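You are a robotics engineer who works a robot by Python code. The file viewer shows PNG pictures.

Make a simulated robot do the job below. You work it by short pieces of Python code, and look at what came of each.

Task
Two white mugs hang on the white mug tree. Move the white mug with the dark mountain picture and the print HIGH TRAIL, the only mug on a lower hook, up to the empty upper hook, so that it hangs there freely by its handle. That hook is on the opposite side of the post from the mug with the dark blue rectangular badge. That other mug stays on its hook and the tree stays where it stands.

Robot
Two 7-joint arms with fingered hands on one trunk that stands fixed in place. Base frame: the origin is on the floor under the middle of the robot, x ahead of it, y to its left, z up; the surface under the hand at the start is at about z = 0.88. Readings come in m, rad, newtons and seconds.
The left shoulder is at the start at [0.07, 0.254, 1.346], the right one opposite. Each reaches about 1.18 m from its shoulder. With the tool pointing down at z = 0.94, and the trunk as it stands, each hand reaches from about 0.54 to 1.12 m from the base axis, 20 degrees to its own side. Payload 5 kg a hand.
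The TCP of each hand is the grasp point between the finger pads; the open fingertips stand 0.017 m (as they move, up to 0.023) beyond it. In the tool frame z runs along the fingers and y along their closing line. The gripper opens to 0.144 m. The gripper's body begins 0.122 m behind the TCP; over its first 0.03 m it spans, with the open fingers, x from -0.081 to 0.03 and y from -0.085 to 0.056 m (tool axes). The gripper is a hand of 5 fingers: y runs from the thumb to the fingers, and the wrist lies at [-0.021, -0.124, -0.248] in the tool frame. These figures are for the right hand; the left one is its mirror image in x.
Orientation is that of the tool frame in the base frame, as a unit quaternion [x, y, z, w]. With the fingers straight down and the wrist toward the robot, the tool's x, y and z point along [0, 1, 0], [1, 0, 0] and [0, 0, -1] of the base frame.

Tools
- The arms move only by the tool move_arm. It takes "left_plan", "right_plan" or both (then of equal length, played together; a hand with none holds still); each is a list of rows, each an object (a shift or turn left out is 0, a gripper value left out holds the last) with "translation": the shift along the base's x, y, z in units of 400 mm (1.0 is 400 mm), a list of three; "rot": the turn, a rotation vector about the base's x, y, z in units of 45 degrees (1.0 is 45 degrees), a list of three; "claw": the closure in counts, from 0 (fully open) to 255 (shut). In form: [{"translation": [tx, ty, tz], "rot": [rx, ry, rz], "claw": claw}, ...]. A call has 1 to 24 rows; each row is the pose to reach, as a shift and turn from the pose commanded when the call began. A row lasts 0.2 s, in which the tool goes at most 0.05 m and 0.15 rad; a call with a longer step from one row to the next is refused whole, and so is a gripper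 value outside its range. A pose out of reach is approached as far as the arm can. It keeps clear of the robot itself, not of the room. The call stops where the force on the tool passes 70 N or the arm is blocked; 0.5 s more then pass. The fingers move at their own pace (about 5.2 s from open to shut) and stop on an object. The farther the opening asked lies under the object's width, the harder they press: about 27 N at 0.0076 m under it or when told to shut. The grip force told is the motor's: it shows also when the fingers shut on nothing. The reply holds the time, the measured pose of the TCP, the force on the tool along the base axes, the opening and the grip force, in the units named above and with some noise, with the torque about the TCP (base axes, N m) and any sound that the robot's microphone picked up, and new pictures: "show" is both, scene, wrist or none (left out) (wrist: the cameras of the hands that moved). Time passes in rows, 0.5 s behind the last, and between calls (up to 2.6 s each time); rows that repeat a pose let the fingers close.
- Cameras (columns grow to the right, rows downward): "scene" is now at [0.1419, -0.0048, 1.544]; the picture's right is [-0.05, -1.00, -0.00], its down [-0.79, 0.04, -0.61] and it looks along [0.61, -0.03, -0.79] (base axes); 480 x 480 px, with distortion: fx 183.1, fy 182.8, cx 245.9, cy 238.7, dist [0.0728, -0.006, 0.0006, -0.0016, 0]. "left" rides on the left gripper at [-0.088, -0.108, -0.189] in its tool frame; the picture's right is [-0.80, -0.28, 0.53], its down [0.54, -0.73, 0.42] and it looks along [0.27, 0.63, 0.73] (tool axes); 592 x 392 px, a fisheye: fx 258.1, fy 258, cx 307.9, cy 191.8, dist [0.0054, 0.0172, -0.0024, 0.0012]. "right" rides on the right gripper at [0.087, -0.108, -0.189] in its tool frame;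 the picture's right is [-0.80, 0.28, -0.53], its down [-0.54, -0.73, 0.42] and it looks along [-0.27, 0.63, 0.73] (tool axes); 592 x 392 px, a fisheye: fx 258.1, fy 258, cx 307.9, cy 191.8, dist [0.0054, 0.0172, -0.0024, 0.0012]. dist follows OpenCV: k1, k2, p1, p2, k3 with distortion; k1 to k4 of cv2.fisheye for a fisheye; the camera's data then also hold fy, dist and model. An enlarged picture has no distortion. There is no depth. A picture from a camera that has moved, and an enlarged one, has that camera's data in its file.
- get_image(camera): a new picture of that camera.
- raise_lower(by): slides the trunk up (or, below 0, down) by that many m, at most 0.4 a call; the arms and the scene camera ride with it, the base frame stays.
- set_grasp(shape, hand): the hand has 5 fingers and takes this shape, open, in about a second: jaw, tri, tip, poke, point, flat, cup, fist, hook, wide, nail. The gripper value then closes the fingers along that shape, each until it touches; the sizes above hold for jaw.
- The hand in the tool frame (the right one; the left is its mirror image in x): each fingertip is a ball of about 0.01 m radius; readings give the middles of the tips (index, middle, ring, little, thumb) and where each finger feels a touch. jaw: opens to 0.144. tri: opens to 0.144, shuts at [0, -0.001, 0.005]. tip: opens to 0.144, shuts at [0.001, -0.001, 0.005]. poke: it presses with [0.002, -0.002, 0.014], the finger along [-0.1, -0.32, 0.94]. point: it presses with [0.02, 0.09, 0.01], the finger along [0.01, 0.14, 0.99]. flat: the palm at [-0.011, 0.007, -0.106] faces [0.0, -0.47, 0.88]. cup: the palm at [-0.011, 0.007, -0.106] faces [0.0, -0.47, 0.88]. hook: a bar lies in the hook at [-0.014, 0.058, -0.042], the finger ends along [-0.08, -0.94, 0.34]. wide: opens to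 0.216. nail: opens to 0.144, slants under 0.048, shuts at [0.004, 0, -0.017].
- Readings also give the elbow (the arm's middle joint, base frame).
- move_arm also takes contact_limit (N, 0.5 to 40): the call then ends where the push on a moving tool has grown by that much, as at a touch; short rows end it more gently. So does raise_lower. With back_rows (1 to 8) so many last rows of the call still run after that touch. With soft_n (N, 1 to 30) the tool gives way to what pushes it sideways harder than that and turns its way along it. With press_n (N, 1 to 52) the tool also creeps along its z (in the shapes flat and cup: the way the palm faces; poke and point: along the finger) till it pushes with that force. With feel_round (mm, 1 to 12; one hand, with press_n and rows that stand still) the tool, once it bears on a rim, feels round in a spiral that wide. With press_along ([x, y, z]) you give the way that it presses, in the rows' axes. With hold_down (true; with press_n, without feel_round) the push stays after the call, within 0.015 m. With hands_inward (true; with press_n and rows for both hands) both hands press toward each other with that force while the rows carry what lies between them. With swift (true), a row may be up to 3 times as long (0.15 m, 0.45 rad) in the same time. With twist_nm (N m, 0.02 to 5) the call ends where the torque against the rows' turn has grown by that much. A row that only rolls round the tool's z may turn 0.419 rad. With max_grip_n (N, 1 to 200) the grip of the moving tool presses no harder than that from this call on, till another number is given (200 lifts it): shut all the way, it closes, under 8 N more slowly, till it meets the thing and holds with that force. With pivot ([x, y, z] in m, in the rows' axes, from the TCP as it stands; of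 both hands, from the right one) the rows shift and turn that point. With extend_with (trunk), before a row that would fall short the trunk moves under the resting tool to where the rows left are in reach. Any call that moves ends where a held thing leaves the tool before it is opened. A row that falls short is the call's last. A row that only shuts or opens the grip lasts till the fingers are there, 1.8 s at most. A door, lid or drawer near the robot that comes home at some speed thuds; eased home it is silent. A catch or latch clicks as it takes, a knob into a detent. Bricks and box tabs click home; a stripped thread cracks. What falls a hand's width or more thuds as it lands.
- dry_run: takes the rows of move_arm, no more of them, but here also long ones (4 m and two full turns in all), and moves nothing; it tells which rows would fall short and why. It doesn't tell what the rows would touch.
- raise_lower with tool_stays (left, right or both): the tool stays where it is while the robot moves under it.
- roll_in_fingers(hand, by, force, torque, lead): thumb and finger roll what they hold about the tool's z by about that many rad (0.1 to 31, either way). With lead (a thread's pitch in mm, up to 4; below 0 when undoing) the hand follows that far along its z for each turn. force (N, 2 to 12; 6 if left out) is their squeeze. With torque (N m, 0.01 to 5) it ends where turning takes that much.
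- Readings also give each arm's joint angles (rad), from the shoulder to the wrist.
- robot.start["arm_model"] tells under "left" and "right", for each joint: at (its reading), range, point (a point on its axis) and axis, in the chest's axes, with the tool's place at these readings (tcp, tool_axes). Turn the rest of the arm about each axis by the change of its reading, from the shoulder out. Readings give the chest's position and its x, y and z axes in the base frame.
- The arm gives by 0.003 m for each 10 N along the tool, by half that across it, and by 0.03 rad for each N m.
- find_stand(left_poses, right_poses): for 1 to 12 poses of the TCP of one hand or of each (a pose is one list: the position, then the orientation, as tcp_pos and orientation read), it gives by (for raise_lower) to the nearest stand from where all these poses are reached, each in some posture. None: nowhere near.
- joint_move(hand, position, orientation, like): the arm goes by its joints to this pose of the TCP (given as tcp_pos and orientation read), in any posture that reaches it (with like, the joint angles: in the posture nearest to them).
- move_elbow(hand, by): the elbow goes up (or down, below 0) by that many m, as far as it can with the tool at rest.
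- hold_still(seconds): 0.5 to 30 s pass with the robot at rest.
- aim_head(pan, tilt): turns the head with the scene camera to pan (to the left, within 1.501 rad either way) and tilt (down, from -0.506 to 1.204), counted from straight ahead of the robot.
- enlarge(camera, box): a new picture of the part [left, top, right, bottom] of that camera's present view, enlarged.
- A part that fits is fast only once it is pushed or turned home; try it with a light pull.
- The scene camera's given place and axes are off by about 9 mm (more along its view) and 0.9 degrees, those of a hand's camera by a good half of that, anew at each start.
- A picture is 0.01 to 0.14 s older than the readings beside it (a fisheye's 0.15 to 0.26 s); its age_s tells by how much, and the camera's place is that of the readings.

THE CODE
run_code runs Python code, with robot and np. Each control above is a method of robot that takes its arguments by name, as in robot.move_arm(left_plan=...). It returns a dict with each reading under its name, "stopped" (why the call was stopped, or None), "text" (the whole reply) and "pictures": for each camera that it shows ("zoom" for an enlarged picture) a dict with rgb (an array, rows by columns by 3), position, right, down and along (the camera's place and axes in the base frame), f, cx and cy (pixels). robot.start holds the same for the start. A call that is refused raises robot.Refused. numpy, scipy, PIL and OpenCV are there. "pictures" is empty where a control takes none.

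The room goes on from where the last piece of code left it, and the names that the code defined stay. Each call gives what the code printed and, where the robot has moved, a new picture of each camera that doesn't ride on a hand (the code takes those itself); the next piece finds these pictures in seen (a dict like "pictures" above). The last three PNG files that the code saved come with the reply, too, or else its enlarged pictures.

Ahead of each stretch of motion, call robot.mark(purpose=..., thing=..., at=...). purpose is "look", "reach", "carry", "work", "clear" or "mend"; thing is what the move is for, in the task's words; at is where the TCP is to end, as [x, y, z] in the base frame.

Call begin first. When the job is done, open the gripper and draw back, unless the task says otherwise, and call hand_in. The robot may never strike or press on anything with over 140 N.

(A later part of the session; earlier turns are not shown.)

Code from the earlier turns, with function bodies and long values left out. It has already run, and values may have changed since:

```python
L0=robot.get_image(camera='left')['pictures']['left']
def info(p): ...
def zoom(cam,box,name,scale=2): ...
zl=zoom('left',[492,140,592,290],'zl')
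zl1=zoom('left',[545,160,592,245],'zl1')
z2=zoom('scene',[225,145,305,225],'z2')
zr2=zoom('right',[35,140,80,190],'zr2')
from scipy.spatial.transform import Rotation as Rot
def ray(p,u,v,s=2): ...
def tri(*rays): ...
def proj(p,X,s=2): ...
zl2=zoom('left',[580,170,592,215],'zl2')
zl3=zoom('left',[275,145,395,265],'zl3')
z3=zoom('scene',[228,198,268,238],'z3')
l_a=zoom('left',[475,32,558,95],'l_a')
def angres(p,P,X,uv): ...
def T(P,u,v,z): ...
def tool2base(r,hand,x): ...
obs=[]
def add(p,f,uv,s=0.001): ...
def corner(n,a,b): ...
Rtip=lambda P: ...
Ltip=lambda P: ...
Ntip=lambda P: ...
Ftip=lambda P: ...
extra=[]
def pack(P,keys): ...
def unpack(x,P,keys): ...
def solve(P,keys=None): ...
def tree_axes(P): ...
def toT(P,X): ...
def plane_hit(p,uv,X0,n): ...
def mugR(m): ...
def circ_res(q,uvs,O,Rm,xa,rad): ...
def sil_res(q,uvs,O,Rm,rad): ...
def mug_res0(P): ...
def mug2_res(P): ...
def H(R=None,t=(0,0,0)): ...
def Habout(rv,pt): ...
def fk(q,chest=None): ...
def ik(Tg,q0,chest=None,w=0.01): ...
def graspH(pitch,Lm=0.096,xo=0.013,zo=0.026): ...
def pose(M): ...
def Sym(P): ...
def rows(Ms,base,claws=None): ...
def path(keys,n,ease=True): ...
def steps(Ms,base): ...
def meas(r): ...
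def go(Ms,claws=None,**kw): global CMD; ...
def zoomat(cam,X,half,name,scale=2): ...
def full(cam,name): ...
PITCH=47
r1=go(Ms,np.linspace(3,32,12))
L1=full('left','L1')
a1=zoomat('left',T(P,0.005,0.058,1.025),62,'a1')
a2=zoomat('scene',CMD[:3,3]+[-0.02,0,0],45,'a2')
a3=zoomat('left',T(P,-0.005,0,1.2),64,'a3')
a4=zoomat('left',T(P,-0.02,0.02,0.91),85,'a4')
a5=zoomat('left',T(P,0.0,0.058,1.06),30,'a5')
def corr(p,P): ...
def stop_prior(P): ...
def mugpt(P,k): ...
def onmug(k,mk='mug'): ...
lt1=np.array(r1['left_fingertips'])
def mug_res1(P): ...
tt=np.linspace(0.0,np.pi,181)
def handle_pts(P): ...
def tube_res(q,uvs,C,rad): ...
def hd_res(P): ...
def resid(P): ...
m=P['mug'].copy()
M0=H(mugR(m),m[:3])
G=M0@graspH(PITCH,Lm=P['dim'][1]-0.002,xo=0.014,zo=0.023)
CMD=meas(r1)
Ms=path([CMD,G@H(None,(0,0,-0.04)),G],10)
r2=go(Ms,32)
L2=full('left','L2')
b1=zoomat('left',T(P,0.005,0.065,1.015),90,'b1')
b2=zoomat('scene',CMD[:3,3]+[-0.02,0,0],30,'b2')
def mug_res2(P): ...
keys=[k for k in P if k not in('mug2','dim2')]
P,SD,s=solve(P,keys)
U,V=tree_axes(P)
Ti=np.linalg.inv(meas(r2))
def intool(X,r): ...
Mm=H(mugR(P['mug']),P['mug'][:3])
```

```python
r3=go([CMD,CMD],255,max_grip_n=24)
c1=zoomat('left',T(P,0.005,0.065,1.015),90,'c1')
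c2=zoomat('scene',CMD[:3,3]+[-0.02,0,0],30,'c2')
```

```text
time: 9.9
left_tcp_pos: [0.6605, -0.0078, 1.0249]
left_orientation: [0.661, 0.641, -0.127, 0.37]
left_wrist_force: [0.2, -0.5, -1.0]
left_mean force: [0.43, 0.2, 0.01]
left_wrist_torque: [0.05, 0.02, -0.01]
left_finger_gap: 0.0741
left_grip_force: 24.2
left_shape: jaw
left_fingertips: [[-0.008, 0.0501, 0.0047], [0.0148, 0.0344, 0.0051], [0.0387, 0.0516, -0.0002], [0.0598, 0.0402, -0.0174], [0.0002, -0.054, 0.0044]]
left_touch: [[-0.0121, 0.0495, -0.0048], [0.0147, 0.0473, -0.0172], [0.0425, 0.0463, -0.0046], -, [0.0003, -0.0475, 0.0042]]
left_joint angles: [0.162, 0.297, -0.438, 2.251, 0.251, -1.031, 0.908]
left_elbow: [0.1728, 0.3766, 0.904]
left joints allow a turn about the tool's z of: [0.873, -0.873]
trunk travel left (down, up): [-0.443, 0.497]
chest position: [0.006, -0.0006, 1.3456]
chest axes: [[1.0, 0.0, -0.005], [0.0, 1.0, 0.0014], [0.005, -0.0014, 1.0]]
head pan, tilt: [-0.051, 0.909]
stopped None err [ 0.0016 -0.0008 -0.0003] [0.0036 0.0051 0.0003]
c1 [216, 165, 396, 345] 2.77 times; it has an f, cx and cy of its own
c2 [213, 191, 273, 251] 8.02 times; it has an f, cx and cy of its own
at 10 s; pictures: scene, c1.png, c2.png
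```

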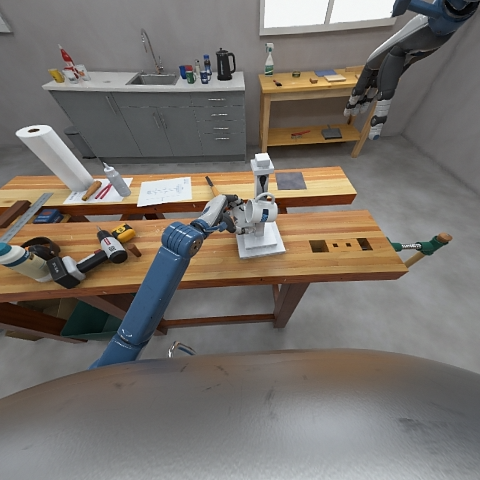

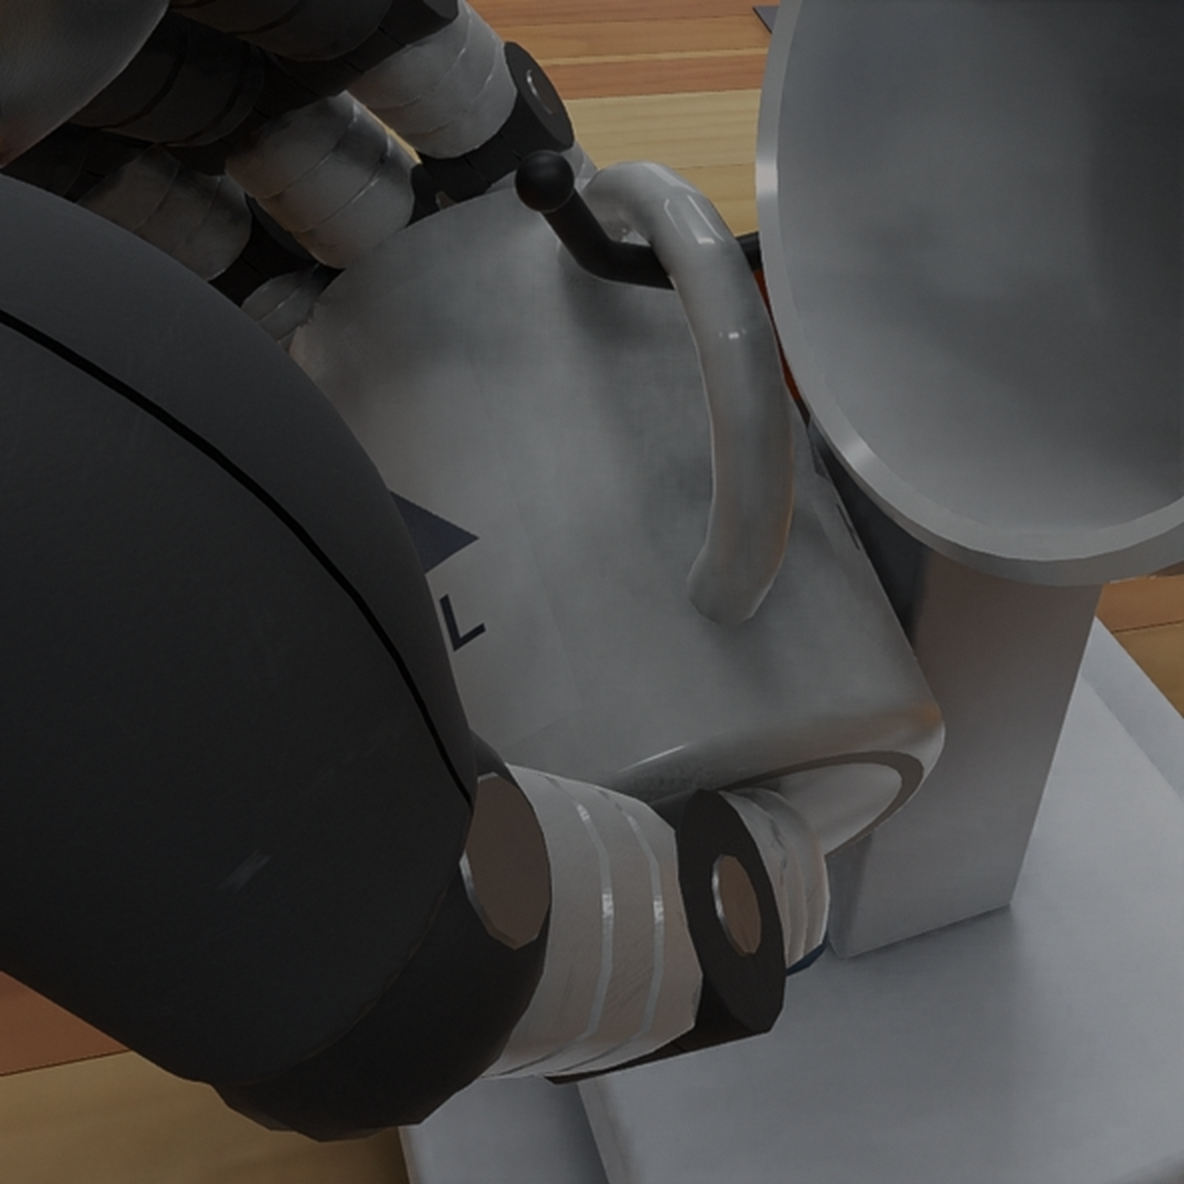

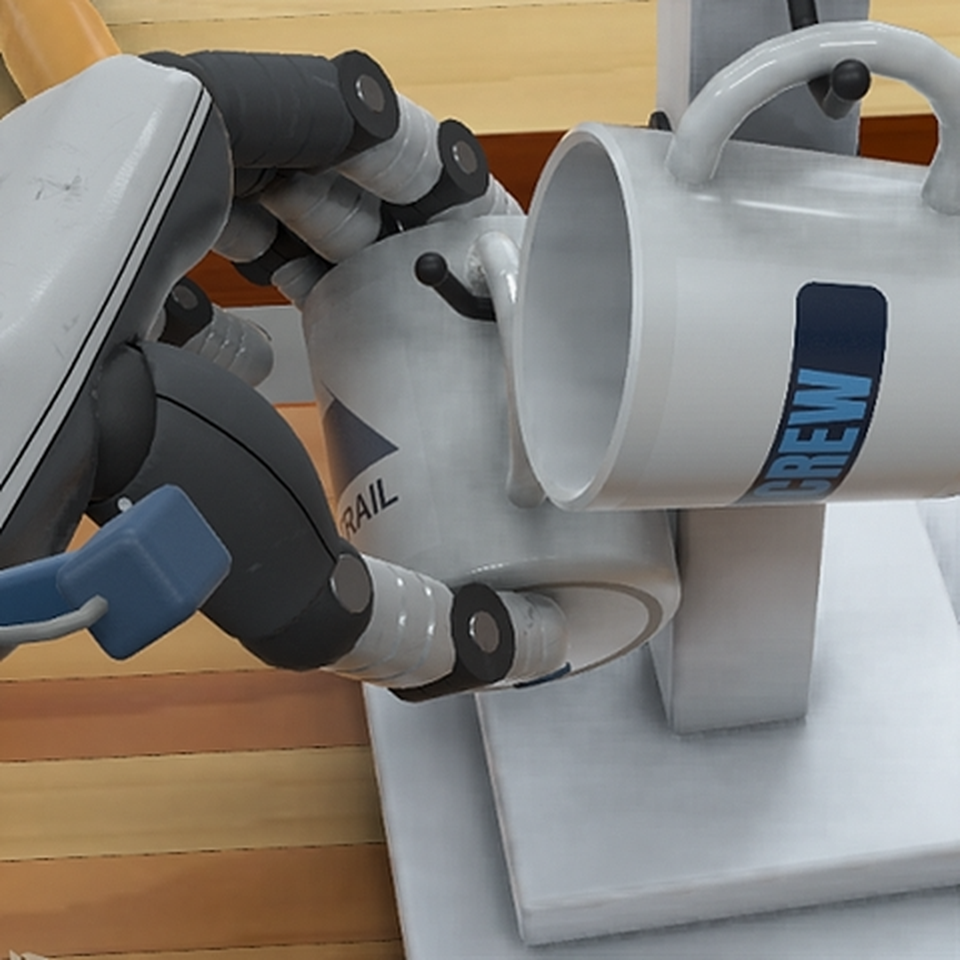

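```python
c1['stop']='st3';P['st3']=np.zeros(6);P['mug3']=P['mug'].copy()
add(c1,Ltip,(545,181));add(c1,lambda P:np.r_[P['f_gFL'],P['zt'][0]+.001],(752,6))
P['f_pb']=T(P,-0.018,-0.018,0.916)
add(b1,lambda P:P['f_pb'],(1018,908),.002);add(c1,lambda P:P['f_pb'],(1010,906),.002);add(a1,lambda P:P['f_pb'],(845,1000),.002);add(z3,lambda P:P['f_pb'],(858,908),.002)
add(c1,onmug('m_c','mug3'),(480,538));add(c1,onmug('m_L','mug3'),(485,631))
add(c2,onmug('m_c','mug3'),(400,447),.002);add(c2,onmug('m_L','mug3'),(398,499),.002)
def mug_res3(P):
    m=P['mug3'];O=m[:3];Rm=mugR(m);R,Lm,Ri,Rf=P['dim'];q=corr(c1,P);q2=corr(c2,P)
    C=O+Rm.apply(handle_pts(P))
    r=[circ_res(q,[(300,333),(345,270),(410,225),(490,194)],O,Rm,Lm-0.0007,R),
       circ_res(q,[(760,773),(820,757),(880,751),(922,775),(898,815)],O,Rm,0,Rf),
       sil_res(q,[(870,553),(912,647),(936,700)],O,Rm,R),
       tube_res(q,[(640,162),(710,200),(757,278),(784,370),(793,470),(782,570),(682,302),(705,400),(713,490)],C,P['hd'][4]),
       sil_res(q2,[(303,335),(314,390),(672,530),(677,565)],O,Rm,R),
       circ_res(q2,[(335,266),(400,232),(480,215)],O,Rm,Lm-0.0007,R)]
    return np.concatenate(r)/0.002
extra.append(mug_res3)
keys=[k for k in P if k not in('mug2','dim2')]
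P,SD,s=solve(P,keys)
for k in ['tree','hook','mug','mug3','st3']: print(k,P[k],SD[k])
print(np.round(mug_res3(P),1))
U,V=tree_axes(P)
M3=H(mugR(P['mug3']),P['mug3'][:3])
Tnow=meas(r3);Tnow[:3,3]=(meas(r3)[:3,3]+meas(r2)[:3,3]+CMD[:3,3])/3
TM=np.linalg.inv(Tnow)@M3;print(TM)
HP=np.array([[0.0222,0.005],[0.0274,-0.008],[0.0388,-0.0152],[0.0545,-0.0178],[0.0661,-0.0135],[0.0743,0]])
def hookpts(P,which):
    z0=P['hook'][1 if which=='L' else 2]
    pts=np.concatenate([np.linspace(HP[i],HP[i+1],12) for i in range(5)])
    rad=np.full(len(pts),0.0029);rad[-1]=0.0041
    return np.array([T(P,0,a,z0+b) if which=='L' else T(P,a,0,z0+b) for a,b in pts]),rad
def clear(M,which='L'):
    X,rad=hookpts(P,which);X=(np.linalg.inv(M)@np.c_[X,np.ones(len(X))].T).T[:,:3]
    dh=(np.linalg.norm(X[:,None]-handle_pts(P)[None],axis=2).min(1)-rad-P['hd'][4]).min()
    dr=np.hypot(X[:,1],X[:,2])-P['dim'][0];da=np.maximum(-X[:,0],X[:,0]-P['dim'][1])
    db=(np.where((dr>0)&(da>0),np.hypot(dr,da),np.maximum(dr,da))-rad).min()
    return dh,db
print('now',clear(M3),'hanging',clear(H(mugR(P['mug']),P['mug'][:3])))
HC=np.array([0.0525,0,0.0538,1])
print('hole centre',toT(P,(M3@HC)[:3]))
def mugpose(u,v,dz,roll,base=None):
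    base=M3 if base is None else base
    R=Rot.from_rotvec(U*np.radians(roll))*Rot.from_matrix(base[:3,:3])
    return H(R,T(P,u,v,P['hook'][1]+dz)-R.apply(HC[:3]))
for roll in [0,10,20,25,30]:
    out=[]
    for v in [0.055,0.06,0.065,0.07,0.075,0.08,0.085,0.095]:
        best=max(((min(clear(mugpose(u,v,dz,roll))),u,dz) for dz in np.arange(-0.022,0.004+max(0,v-0.07)*0.7,0.001) for u in [-0.002,0,0.002]))
        out.append((v,round(best[0]*1000,1),best[1],round(best[2],3)))
    print(roll,np.array(out).tolist())
```

```text
tree [ 0.6652 -0.0712  0.117 ] [0.0013 0.0009 0.0027]
hook [0.0741 1.0801 1.1815] [0.0003 0.0014 0.0012]
mug [ 0.6234 -0.0159  0.9854  0.1012 -0.3366  0.0467] [0.0012 0.001  0.0016 0.0035 0.0033 0.0046]
mug3 [ 0.6221 -0.0163  0.9862  0.1351 -0.3345  0.0678] [0.0016 0.001  0.0018 0.0072 0.0105 0.0073]
st3 [ 0.0015  0.0005  0.0005 -0.0013  0.0011  0.0005] [0.0007 0.0006 0.0009 0.0015 0.0015 0.0019]
[ 0.6 -0.3 -0.4  0.1 -0.4 -0.6 -0.2  0.4 -1.   0.6 -0.3 -0.7 -0.2  0.1
  0.4  0.1 -0.4  1.1 -0.1  1.1  0.2  0.7  0.4 -0.1 -0.5 -0.8 -0.8 -0.8]
[[ 0.0224  0.678  -0.7348  0.0126]
 [ 0.9995 -0.033  -0.     -0.0481]
 [-0.0242 -0.7344 -0.6783  0.0211]
 [ 0.      0.      0.      1.    ]]
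now (np.float64(0.0009246503821340717), np.float64(0.0166190768853538)) hanging (np.float64(0.0002424400073286325), np.float64(0.017520551522885133))
hole centre [-0.0043  0.0565  1.0541]
0 [[0.055, 9.5, 0.0, -0.017], [0.06, 7.0, 0.002, -0.013], [0.065, 4.5, 0.002, -0.009], [0.07, 3.5, 0.002, -0.006], [0.075, 3.7, 0.0, -0.005], [0.08, 5.0, 0.002, -0.004], [0.085, 7.1, 0.002, -0.004], [0.095, 13.4, 0.002, -0.006]]
10 [[0.055, 9.3, 0.0, -0.017], [0.06, 9.2, 0.0, -0.015], [0.065, 6.4, 0.0, -0.01], [0.07, 4.8, 0.002, -0.006], [0.075, 4.7, 0.0, -0.004], [0.08, 5.8, 0.002, -0.002], [0.085, 8.0, 0.002, -0.001], [0.095, 14.4, 0.002, 0.0]]
20 [[0.055, 8.6, 0.0, -0.016], [0.06, 10.0, 0.002, -0.015], [0.065, 8.1, 0.002, -0.011], [0.07, 6.1, 0.002, -0.006], [0.075, 6.1, 0.002, -0.002], [0.08, 7.3, 0.0, 0.0], [0.085, 9.7, 0.002, 0.003], [0.095, 16.1, 0.002, 0.006]]
25 [[0.055, 8.0, 0.0, -0.016], [0.06, 9.3, 0.002, -0.015], [0.065, 9.0, 0.002, -0.012], [0.07, 6.7, 0.002, -0.006], [0.075, 6.6, 0.0, -0.002], [0.08, 8.2, 0.002, 0.002], [0.085, 10.7, 0.002, 0.005], [0.095, 16.7, 0.002, 0.008]]
30 [[0.055, 7.1, 0.002, -0.015], [0.06, 8.4, 0.0, -0.015], [0.065, 9.2, 0.0, -0.013], [0.07, 7.3, 0.002, -0.006], [0.075, 7.3, 0.002, 0.0], [0.08, 9.1, 0.002, 0.004], [0.085, 11.4, 0.0, 0.006], [0.095, 17.2, 0.002, 0.01]]
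at 10 s; pictures: none, as the robot has not moved
```

```python
TMi=np.linalg.inv(TM)
CMD=Tnow.copy()
K=[CMD,mugpose(-0.002,0.0575,-0.019,5)@TMi,mugpose(0.0005,0.060,-0.0148,14)@TMi]
Ms=path(K,7);print(steps(Ms,CMD),[np.round(np.array(clear(M@TM))*1000,1).tolist() for M in Ms])
Gend=Sym(P)@Tnow
robot.mark(purpose='carry',thing='white mug with the print HIGH TRAIL',at=Gend[:3,3].tolist())
r4=go(Ms,contact_limit=9)
d1=zoomat('left',(CMD@TM@[0.05,0,0.02,1])[:3],90,'d1')
d2=zoomat('scene',CMD[:3,3]+[-0.02,0,0],30,'d2')
def feat(M): return [(M@np.r_[mugpt(P,k),1])[:3] for k in ['m_c','m_L']]
print(proj(corr(d1,P),[Ltip(P)]+feat(meas(r4)@TM)),proj(corr(d2,P),[Ltip(P)]+feat(meas(r4)@TM)))
```

```text
(np.float64(0.0038824643634152085), 0.046019701909728) [[2.8, 15.1], [5.6, 12.8], [8.2, 10.7], [9.6, 9.6], [10.0, 9.3], [10.1, 9.4], [10.1, 9.5]]
time: 12.2
left_tcp_pos: [0.6645, 0.0045, 1.0376]
left_orientation: [0.7, 0.654, -0.057, 0.28]
left_wrist_force: [0.3, -1.5, -3.3]
left_wrist_torque: [0.01, 0.0, 0.0]
left_finger_gap: 0.0728
left_grip_force: 23.8
left_shape: jaw
left_fingertips: [[-0.008, 0.0501, 0.0047], [0.0155, 0.0347, 0.0063], [0.0387, 0.0516, -0.0002], [0.0598, 0.0402, -0.0174], [0.0001, -0.0542, 0.0035]]
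left_touch: [[-0.0113, 0.0492, -0.0049], [0.015, 0.0478, -0.0165], [0.0423, 0.0471, -0.0045], -, [0.0007, -0.0463, 0.0045]]
left_joint angles: [0.309, 0.304, -0.51, 2.276, 0.19, -1.307, 0.85]
left_elbow: [0.2364, 0.3769, 0.9266]
left joints allow a turn about the tool's z of: [4.538, -1.047]
trunk travel left (down, up): [-0.443, 0.497]
chest position: [0.0062, -0.0006, 1.3456]
chest axes: [[1.0, 0.0, -0.0052], [0.0, 1.0, 0.0015], [0.0052, -0.0015, 1.0]]
head pan, tilt: [-0.051, 0.909]
stopped None err [ 0.0018  0.0011 -0.0009] [-0.0013 -0.0054 -0.0045]
d1 [220, 160, 400, 340] 2.80 times; it has an f, cx and cy of its own
d2 [210, 188, 270, 248] 8.02 times; it has an f, cx and cy of its own
[[527.1361 338.0401]
 [441.3746 578.2043]
 [446.4841 671.8521]] [[476.7846 315.2388]
 [399.9657 433.6477]
 [391.8753 484.2981]]
at 12 s; pictures: scene, d1.png, d2.png
```

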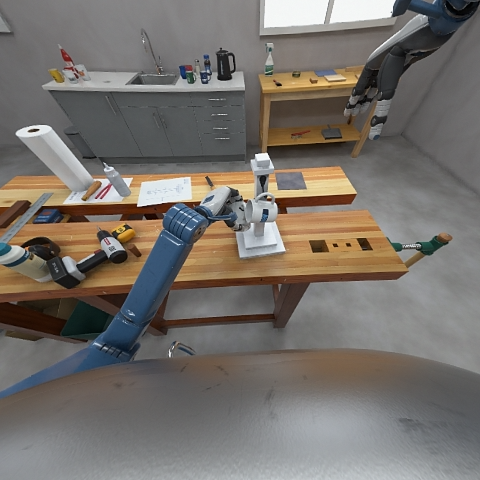

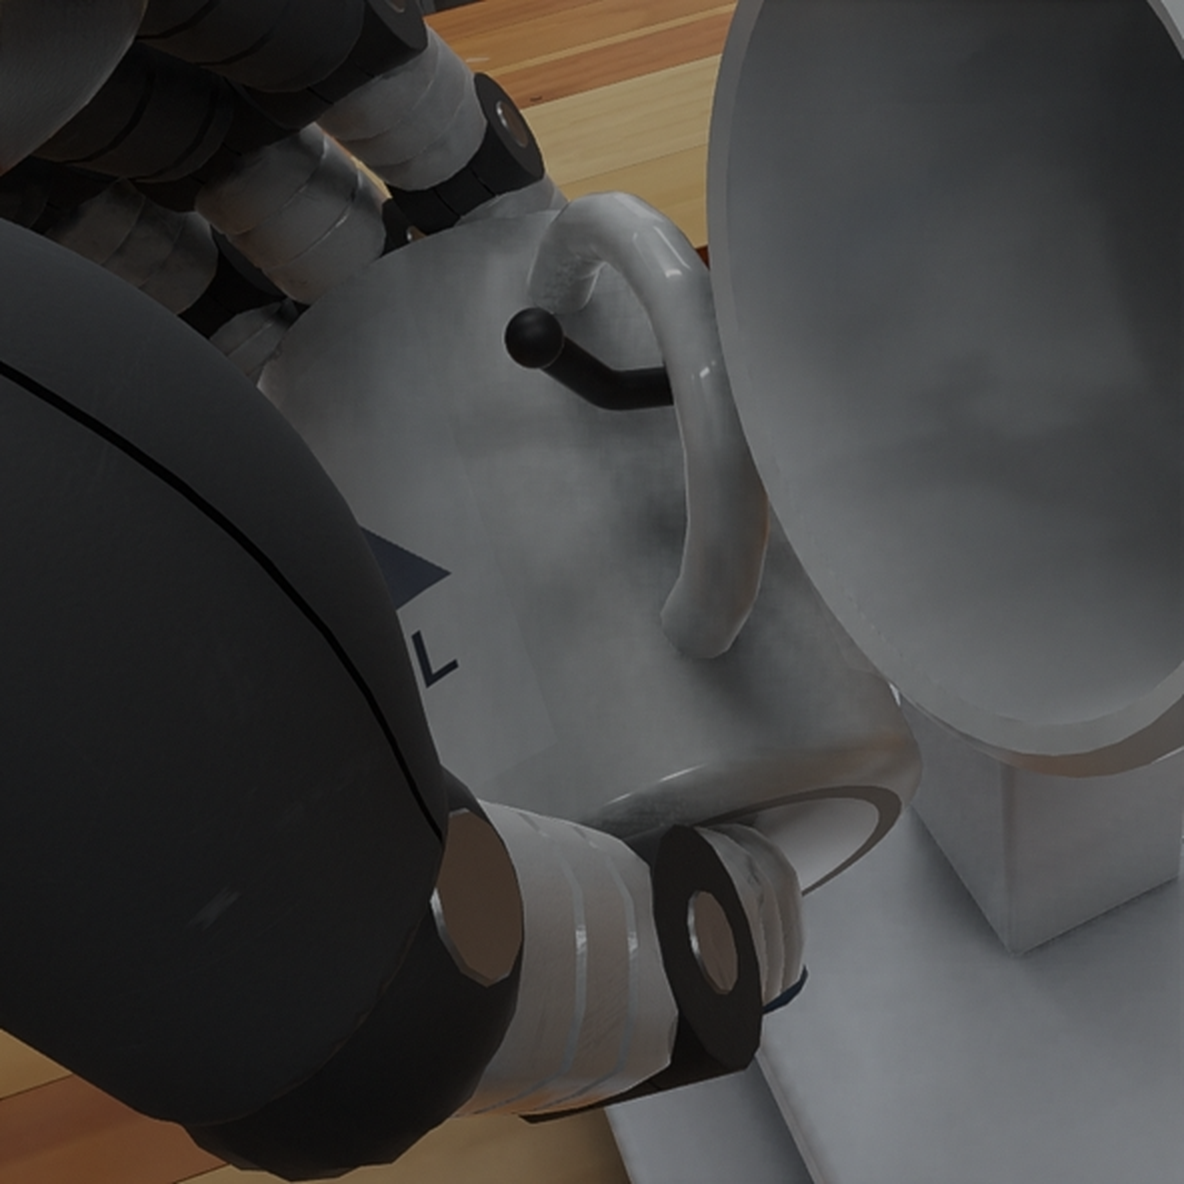

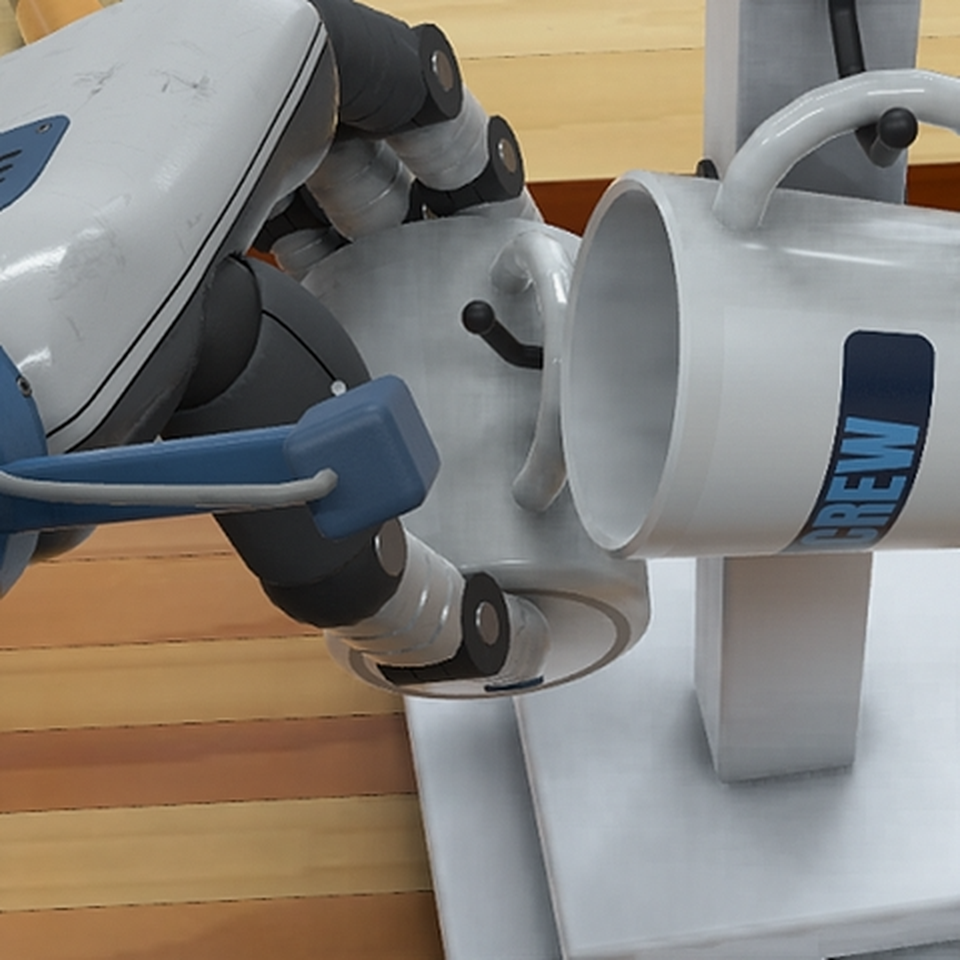

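```python
d1['stop']='st4';P['st4']=np.zeros(6)
add(d1,Ltip,(534,338));add(d1,lambda P:P['f_pb'],(1176,880),.003)
def mug2_res(P):
    m=P['mug2'];O=m[:3];Rm=mugR(m);R,Lm,Ri,Rf=P['dim2']
    r=[circ_res(corr(z3,P),[(527,30),(570,70),(596,150),(602,280),(590,420),(560,520),(505,585),(455,520),(434,380),(440,230),(470,110)],O,Rm,Lm,Ri),
       circ_res(corr(a1,P),[(815,57),(765,170),(750,280),(775,420),(850,550),(980,650),(1140,688)],O,Rm,Lm-0.001,R),
       circ_res(corr(c1,P),[(770,50),(756,200),(775,340),(840,475),(925,552),(1070,585),(1160,572)],O,Rm,Lm-0.001,R),
       circ_res(corr(d1,P),[(722,60),(707,210),(728,390),(790,560),(890,688),(1060,775)],O,Rm,Lm-0.001,R),
       circ_res(corr(a3,P),[(200,1137),(270,1100),(350,1091),(430,1107)],O,Rm,Lm-0.001,R),
       circ_res(corr(z3,P),[(470,75),(437,180),(421,320),(432,490),(465,575)],O,Rm,Lm-0.001,R)]
    return np.r_[np.concatenate(r)/0.002,(Lm-0.09)/0.001,(Rf-0.03)/0.001]
P,SD,s=solve(P,['st4'])
ex=list(extra);extra[:]=[mug2_res]
P,SD,s=solve(P,['mug2','dim2']);extra[:]=ex
m=P['mug2'];M2=H(mugR(m),m[:3]);print(P['dim2'],toT(P,m[:3]),toT(P,(M2@[0.09,0,0,1])[:3]),np.round(mug2_res(P),1))
def dist_cyl(X,M,R,L):
    X=(np.linalg.inv(M)@np.c_[X,np.ones(len(X))].T).T[:,:3]
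    dr=np.hypot(X[:,1],X[:,2])-R;da=np.maximum(-X[:,0],X[:,0]-L)
    return np.where((dr>0)&(da>0),np.hypot(dr,da),np.maximum(dr,da))
def tf(M,X): return (M@np.c_[X,np.ones(len(X))].T).T[:,:3]
body=np.array([[a,P['dim'][0]*np.cos(t),P['dim'][0]*np.sin(t)] for a in np.linspace(0,P['dim'][1],11) for t in np.linspace(0,2*np.pi,48)])
def cap(a,b,r,n=6): return [np.r_[x,r] for x in np.linspace(a,b,n)]
HAND=np.array(cap([0,-0.054,0.004],[-0.002,-0.068,-0.026],0.013)+cap([-0.002,-0.068,-0.026],[-0.005,-0.066,-0.075],0.016)+cap([-0.005,-0.066,-0.075],[-0.005,-0.025,-0.115],0.025)
  +sum([cap([x,0.05,0.005],[x,0.07,-0.04],0.012)+cap([x,0.07,-0.04],[x,0.045,-0.09],0.015) for x in [-0.012,0.015,0.039,0.062]],[])
  +sum([cap([x,0.045,-0.095],[0.5*x+0.01,-0.05,-0.16],0.026) for x in [-0.008,0.025,0.056]],[])
  +cap([0.021,-0.06,-0.165],[0.021,-0.124,-0.248],0.052)+cap([0.0,-0.09,-0.2],[-0.088,-0.108,-0.2],0.028))
def dist_box(Xt,h,z0,z1):
    d=np.abs(Xt-[0,0,(z0+z1)/2])-[h,h,(z1-z0)/2]
    return np.linalg.norm(np.maximum(d,0),axis=1)+np.minimum(d.max(1),0)
def dist_tree(X):
    Xt=toT(P,X);return np.minimum.reduce([dist_box(Xt,0.019,0.88,1.266),dist_box(Xt,0.03,1.222,1.245),dist_box(Xt,0.098,0.88,0.918)])
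def others(Tt):
    M=Tt@TM;hp=tf(M,handle_pts(P));bp=tf(M,body);hh=tf(Tt,HAND[:,:3])
    hk=np.concatenate([hookpts(P,'L')[0],hookpts(P,'F')[0]])
    return np.array([dist_cyl(hp,M2,P['dim2'][0],0.09).min()-0.005,dist_cyl(bp,M2,P['dim2'][0],0.09).min(),(dist_cyl(hh,M2,P['dim2'][0],0.09)-HAND[:,3]).min(),
      min(dist_tree(bp).min(),dist_tree(hp).min()-0.005),(dist_tree(hh)-HAND[:,3]).min(),(np.linalg.norm(hh[:,None]-hk[None],axis=2).min(1)-HAND[:,3]-0.004).min()])
OUT=[(0.001,0.0645,-0.011,20),(0.001,0.070,-0.0058,24),(0.001,0.076,-0.001,25),(0.001,0.086,0.0045,25),(0.002,0.100,0.011,25)]
K=[CMD]+[mugpose(*k)@TMi for k in OUT]
Ms=path(K,12,ease=False)
for M in [CMD]+Ms: print(np.round(np.array(clear(M@TM))*1000,1),np.round(others(M)*1000,1))
```

```text
[0.04   0.09   0.0368 0.03  ] [-0.0539 -0.0353  1.0892] [-0.0582  0.0508  1.1149] [ 0.6 -0.1 -0.1 -0.5 -0.   0.3  1.2 -0.9 -1.5 -1.2 -0.9 -0.3 -0.7 -0.5
 -0.2  0.2  0.1 -0.1 -0.5 -1.  -0.1  0.8  0.9 -0.7  0.6  0.8  0.3  0.8
  1.4 -0.6 -1.1 -0.1  0.6  0.  -0.2  0.2  0.  -0.1  0.1  0.2  0.   0. ]
[10.1  9.5] [11.7 39.6 27.7 16.2 38.2 36.4]
[9.9 9.1] [11.4 39.2 28.  18.4 39.3 36.5]
[9.5 8.7] [11.2 38.7 28.5 20.6 40.4 36.6]
[9.1 8.3] [11.  38.2 29.  22.8 41.5 36.6]
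[8.8 7.9] [10.7 37.8 29.3 24.7 42.4 36.7]
[8.6 7.5] [10.5 37.4 29.4 26.5 43.2 36.7]
[8.4 7.1] [10.1 36.9 29.8 28.5 44.1 36.6]
[7.4 6.5] [ 9.2 35.9 31.1 31.8 46.2 36.5]
[6.5 6.4] [ 8.9 35.1 34.5 37.2 50.2 36.6]
[7.6 8. ] [12.2 35.4 39.2 43.8 55.7 36.9]
[10.9 11.4] [18.1 37.5 45.1 50.5 61.8 37.7]
[16.  15.1] [25.  40.7 51.6 57.5 68.3 39.6]
[22.1 18.9] [32.2 44.4 57.3 64.6 75.  42.7]
at 12 s; pictures: none, as the robot has not moved
```

```python
r5=go(Ms,contact_limit=5)
e1=zoomat('left',(CMD@TM@[0.05,0,0.03,1])[:3],90,'e1')
e2=zoomat('scene',CMD[:3,3]+[-0.02,-0.03,0],36,'e2')
print(proj(corr(e1,P),[Ltip(P)]+feat(meas(r5)@TM)))
```

```text
time: 15.5
left_tcp_pos: [0.6594, 0.0489, 1.0677]
left_orientation: [0.723, 0.66, -0.003, 0.205]
left_wrist_force: [-0.7, -0.2, -3.6]
left_wrist_torque: [0.02, 0.0, -0.01]
left_finger_gap: 0.073
left_grip_force: 23.9
left_shape: jaw
left_fingertips: [[-0.008, 0.0501, 0.0047], [0.0148, 0.0339, 0.0051], [0.0387, 0.0516, -0.0002], [0.0598, 0.0402, -0.0174], [0.0001, -0.0542, 0.0035]]
left_touch: [[-0.0115, 0.0487, -0.005], [0.0152, 0.0475, -0.0173], [0.0421, 0.0469, -0.0049], -, [0.0001, -0.0473, 0.0049]]
left_joint angles: [0.429, 0.356, -0.511, 2.323, 0.234, -1.534, 0.778]
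left_elbow: [0.2849, 0.4019, 0.9563]
left joints allow a turn about the tool's z of: [4.363, -0.698]
trunk travel left (down, up): [-0.443, 0.497]
chest position: [0.0076, -0.0015, 1.3461]
chest axes: [[1.0, 0.0, -0.0053], [0.0, 1.0, 0.0012], [0.0053, -0.0012, 1.0]]
head pan, tilt: [-0.051, 0.909]
stopped None err [0.0004 0.0007 0.0002] [-0.0026 -0.0036 -0.0053]
e1 [225, 152, 405, 332] 2.83 times; it has an f, cx and cy of its own
e2 [199, 177, 271, 249] 6.69 times; it has an f, cx and cy of its own
[[810.894  399.2546]
 [417.4507 626.7697]
 [423.1088 722.0828]]
at 16 s; pictures: scene, e1.png, e2.png
```

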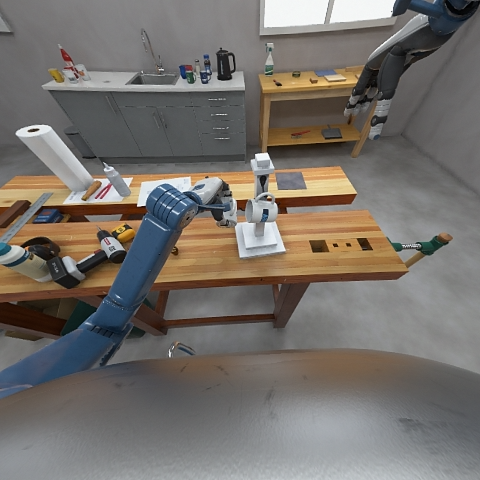

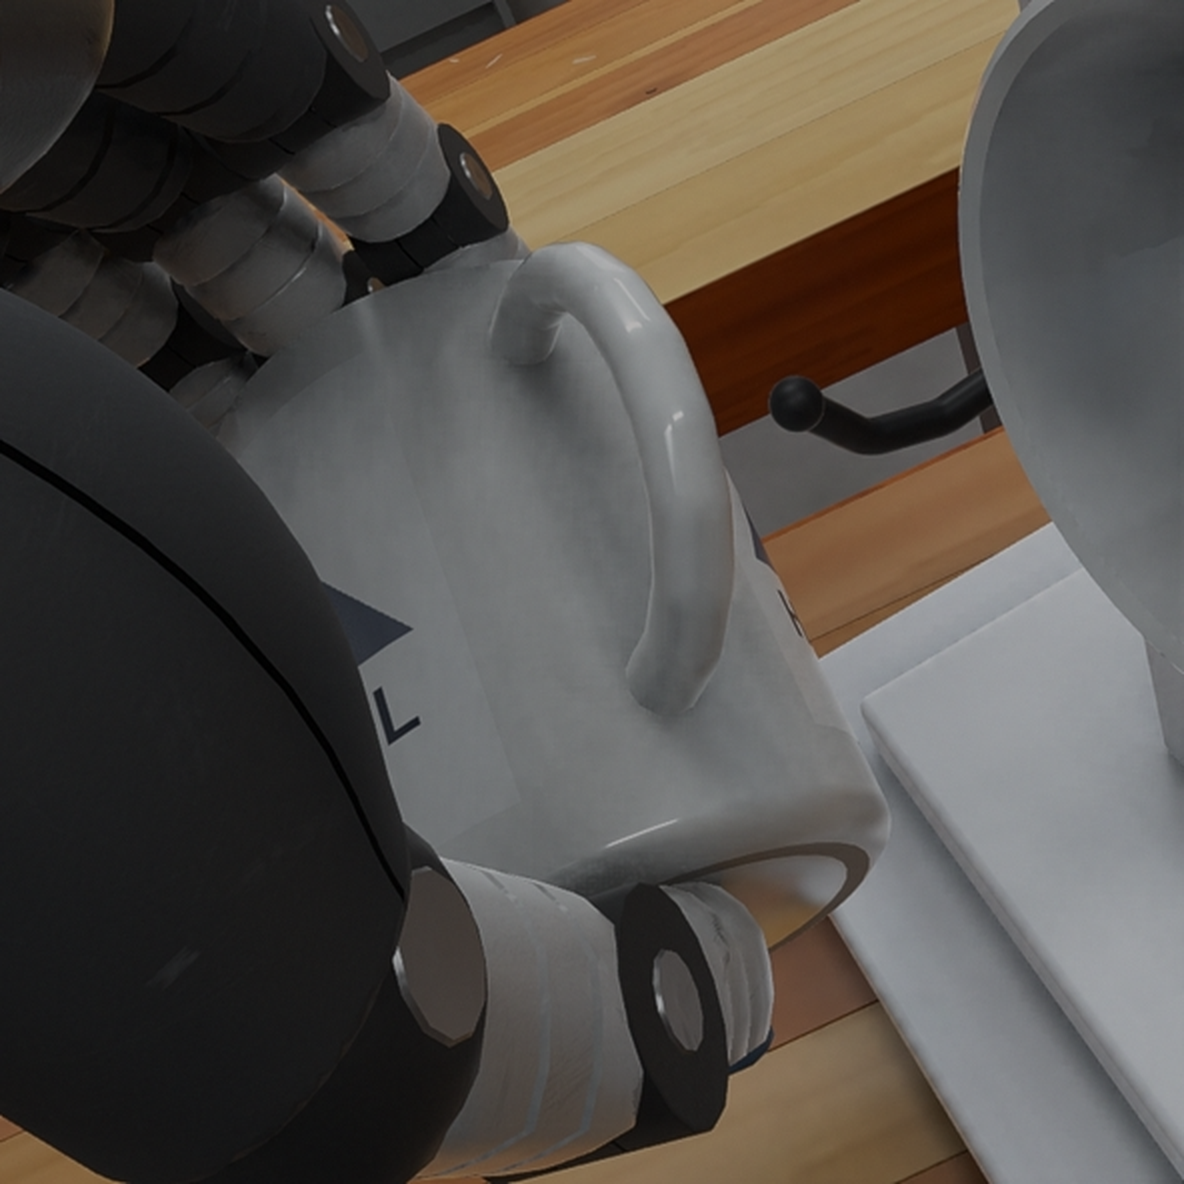

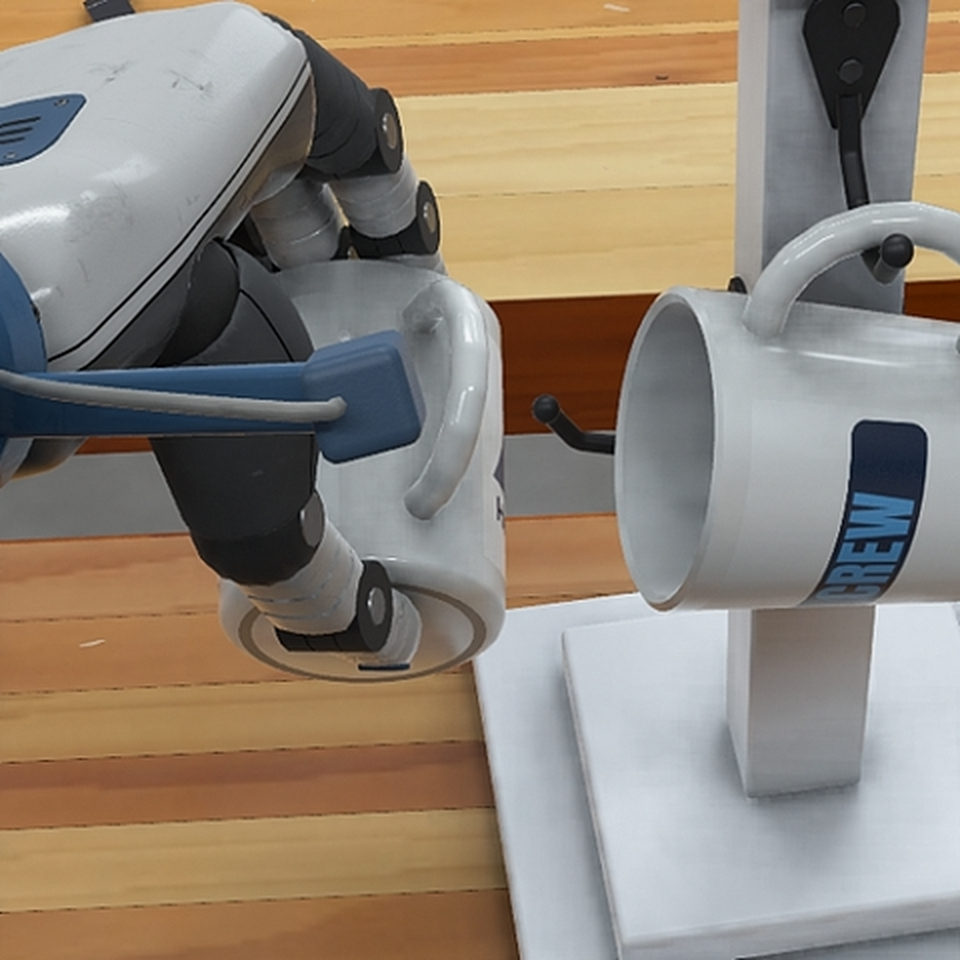

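```python
Tout=CMD.copy();dzh=P['hook'][2]-P['hook'][1]
n=19;Ms=[]
for i in range(1,n+1):
    x=i/n;x=0.3*x+0.7*(3*x*x-2*x**3)
    Ms.append(H(None,(0,0,dzh*np.sin(x*np.pi/2)))@Habout([0,0,-np.pi/2*x],T(P,0,0,0))@H(None,V*(0.018*np.sin(np.pi*x)+0.003*x))@Tout)
print(steps(Ms,CMD))
cl=np.array([np.r_[clear(M@TM,'L'),clear(M@TM,'F'),others(M)] for M in Ms]);print(np.round(cl.min(0)*1000,1))
dr=robot.dry_run(left_plan=rows(Ms,CMD));print(dr['text'])
if cl.min()>0.015 and dr['text'].startswith('every row'):
    r6=go(Ms)
    f1=zoomat('left',(CMD@TM@[0.05,0,0.04,1])[:3],90,'f1')
    f2=zoomat('scene',Ftip(P)+[0.02,0,-0.02],30,'f2')
    f3=zoom('right',[45,115,120,190],'f3');f3['cam']='right'
    print(proj(corr(f1,P),[Ftip(P)]+feat(meas(r6)@TM)),proj(corr(f3,P),Ftip(P)))
```

```text
(np.float64(0.017592946463495254), 0.11152905833927897)
[25.  18.9 23.9 21.3 35.1 45.5 59.2 60.8 71.8 35.4]
every row is in reach
left fingertips at the last pose, as now bent (base frame): [[0.777, -0.114, 1.181], [0.8, -0.101, 1.17], [0.823, -0.12, 1.173], [0.849, -0.107, 1.18], [0.79, -0.014, 1.149]]
time: 19.8
left_tcp_pos: [0.7908, -0.0635, 1.1684]
left_orientation: [0.978, -0.044, -0.146, 0.141]
left_wrist_force: [-0.6, -0.2, -3.7]
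left_wrist_torque: [-0.01, 0.05, -0.05]
left_finger_gap: 0.0718
left_grip_force: 23.9
left_shape: jaw
left_fingertips: [[-0.0079, 0.0504, 0.0049], [0.0157, 0.0344, 0.0059], [0.0387, 0.0516, -0.0002], [0.0598, 0.0402, -0.0174], [-0.0006, -0.0539, 0.0046]]
left_touch: [[-0.0122, 0.0487, -0.0058], [0.0154, 0.0479, -0.0182], [0.0422, 0.0469, -0.0044], -, [-0.0001, -0.0457, 0.0039]]
left_joint angles: [1.208, 0.14, -0.667, 1.012, 1.7, -1.656, -0.787]
left_elbow: [0.5166, 0.2989, 1.2077]
left joints allow a turn about the tool's z of: [0.524, -3.316]
trunk travel left (down, up): [-0.443, 0.497]
chest position: [0.0081, -0.002, 1.345]
chest axes: [[1.0, 0.0, -0.0068], [0.0, 1.0, 0.0018], [0.0068, -0.0018, 1.0]]
head pan, tilt: [-0.051, 0.909]
stopped None err [ 0.0032  0.0011 -0.0006] [ 0.0001  0.0004 -0.0045]
f1 [227, 144, 407, 324] 2.87 times; it has an f, cx and cy of its own
f2 [225, 140, 285, 200] 8.04 times; it has an f, cx and cy of its own
f3 3.10 times; it has an f, cx and cy of its own (592, 592, 3) {'position': [0.6431, -0.2764, 1.4928], 'right': [0.2854, -0.7968, 0.5326], 'down': [-0.7257, -0.5427, -0.423], 'along': [0.6261, -0.2658, -0.7331], 'f': 801.2, 'cx': 1298.7, 'cy': 488.9, 'age_s': 0.198}
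[[813.4249 434.3698]
 [387.8646 693.0536]
 [393.0192 789.35  ]] [[397.4341 586.4305]]
at 20 s; pictures: scene, f1.png, f2.png, f3.png
```

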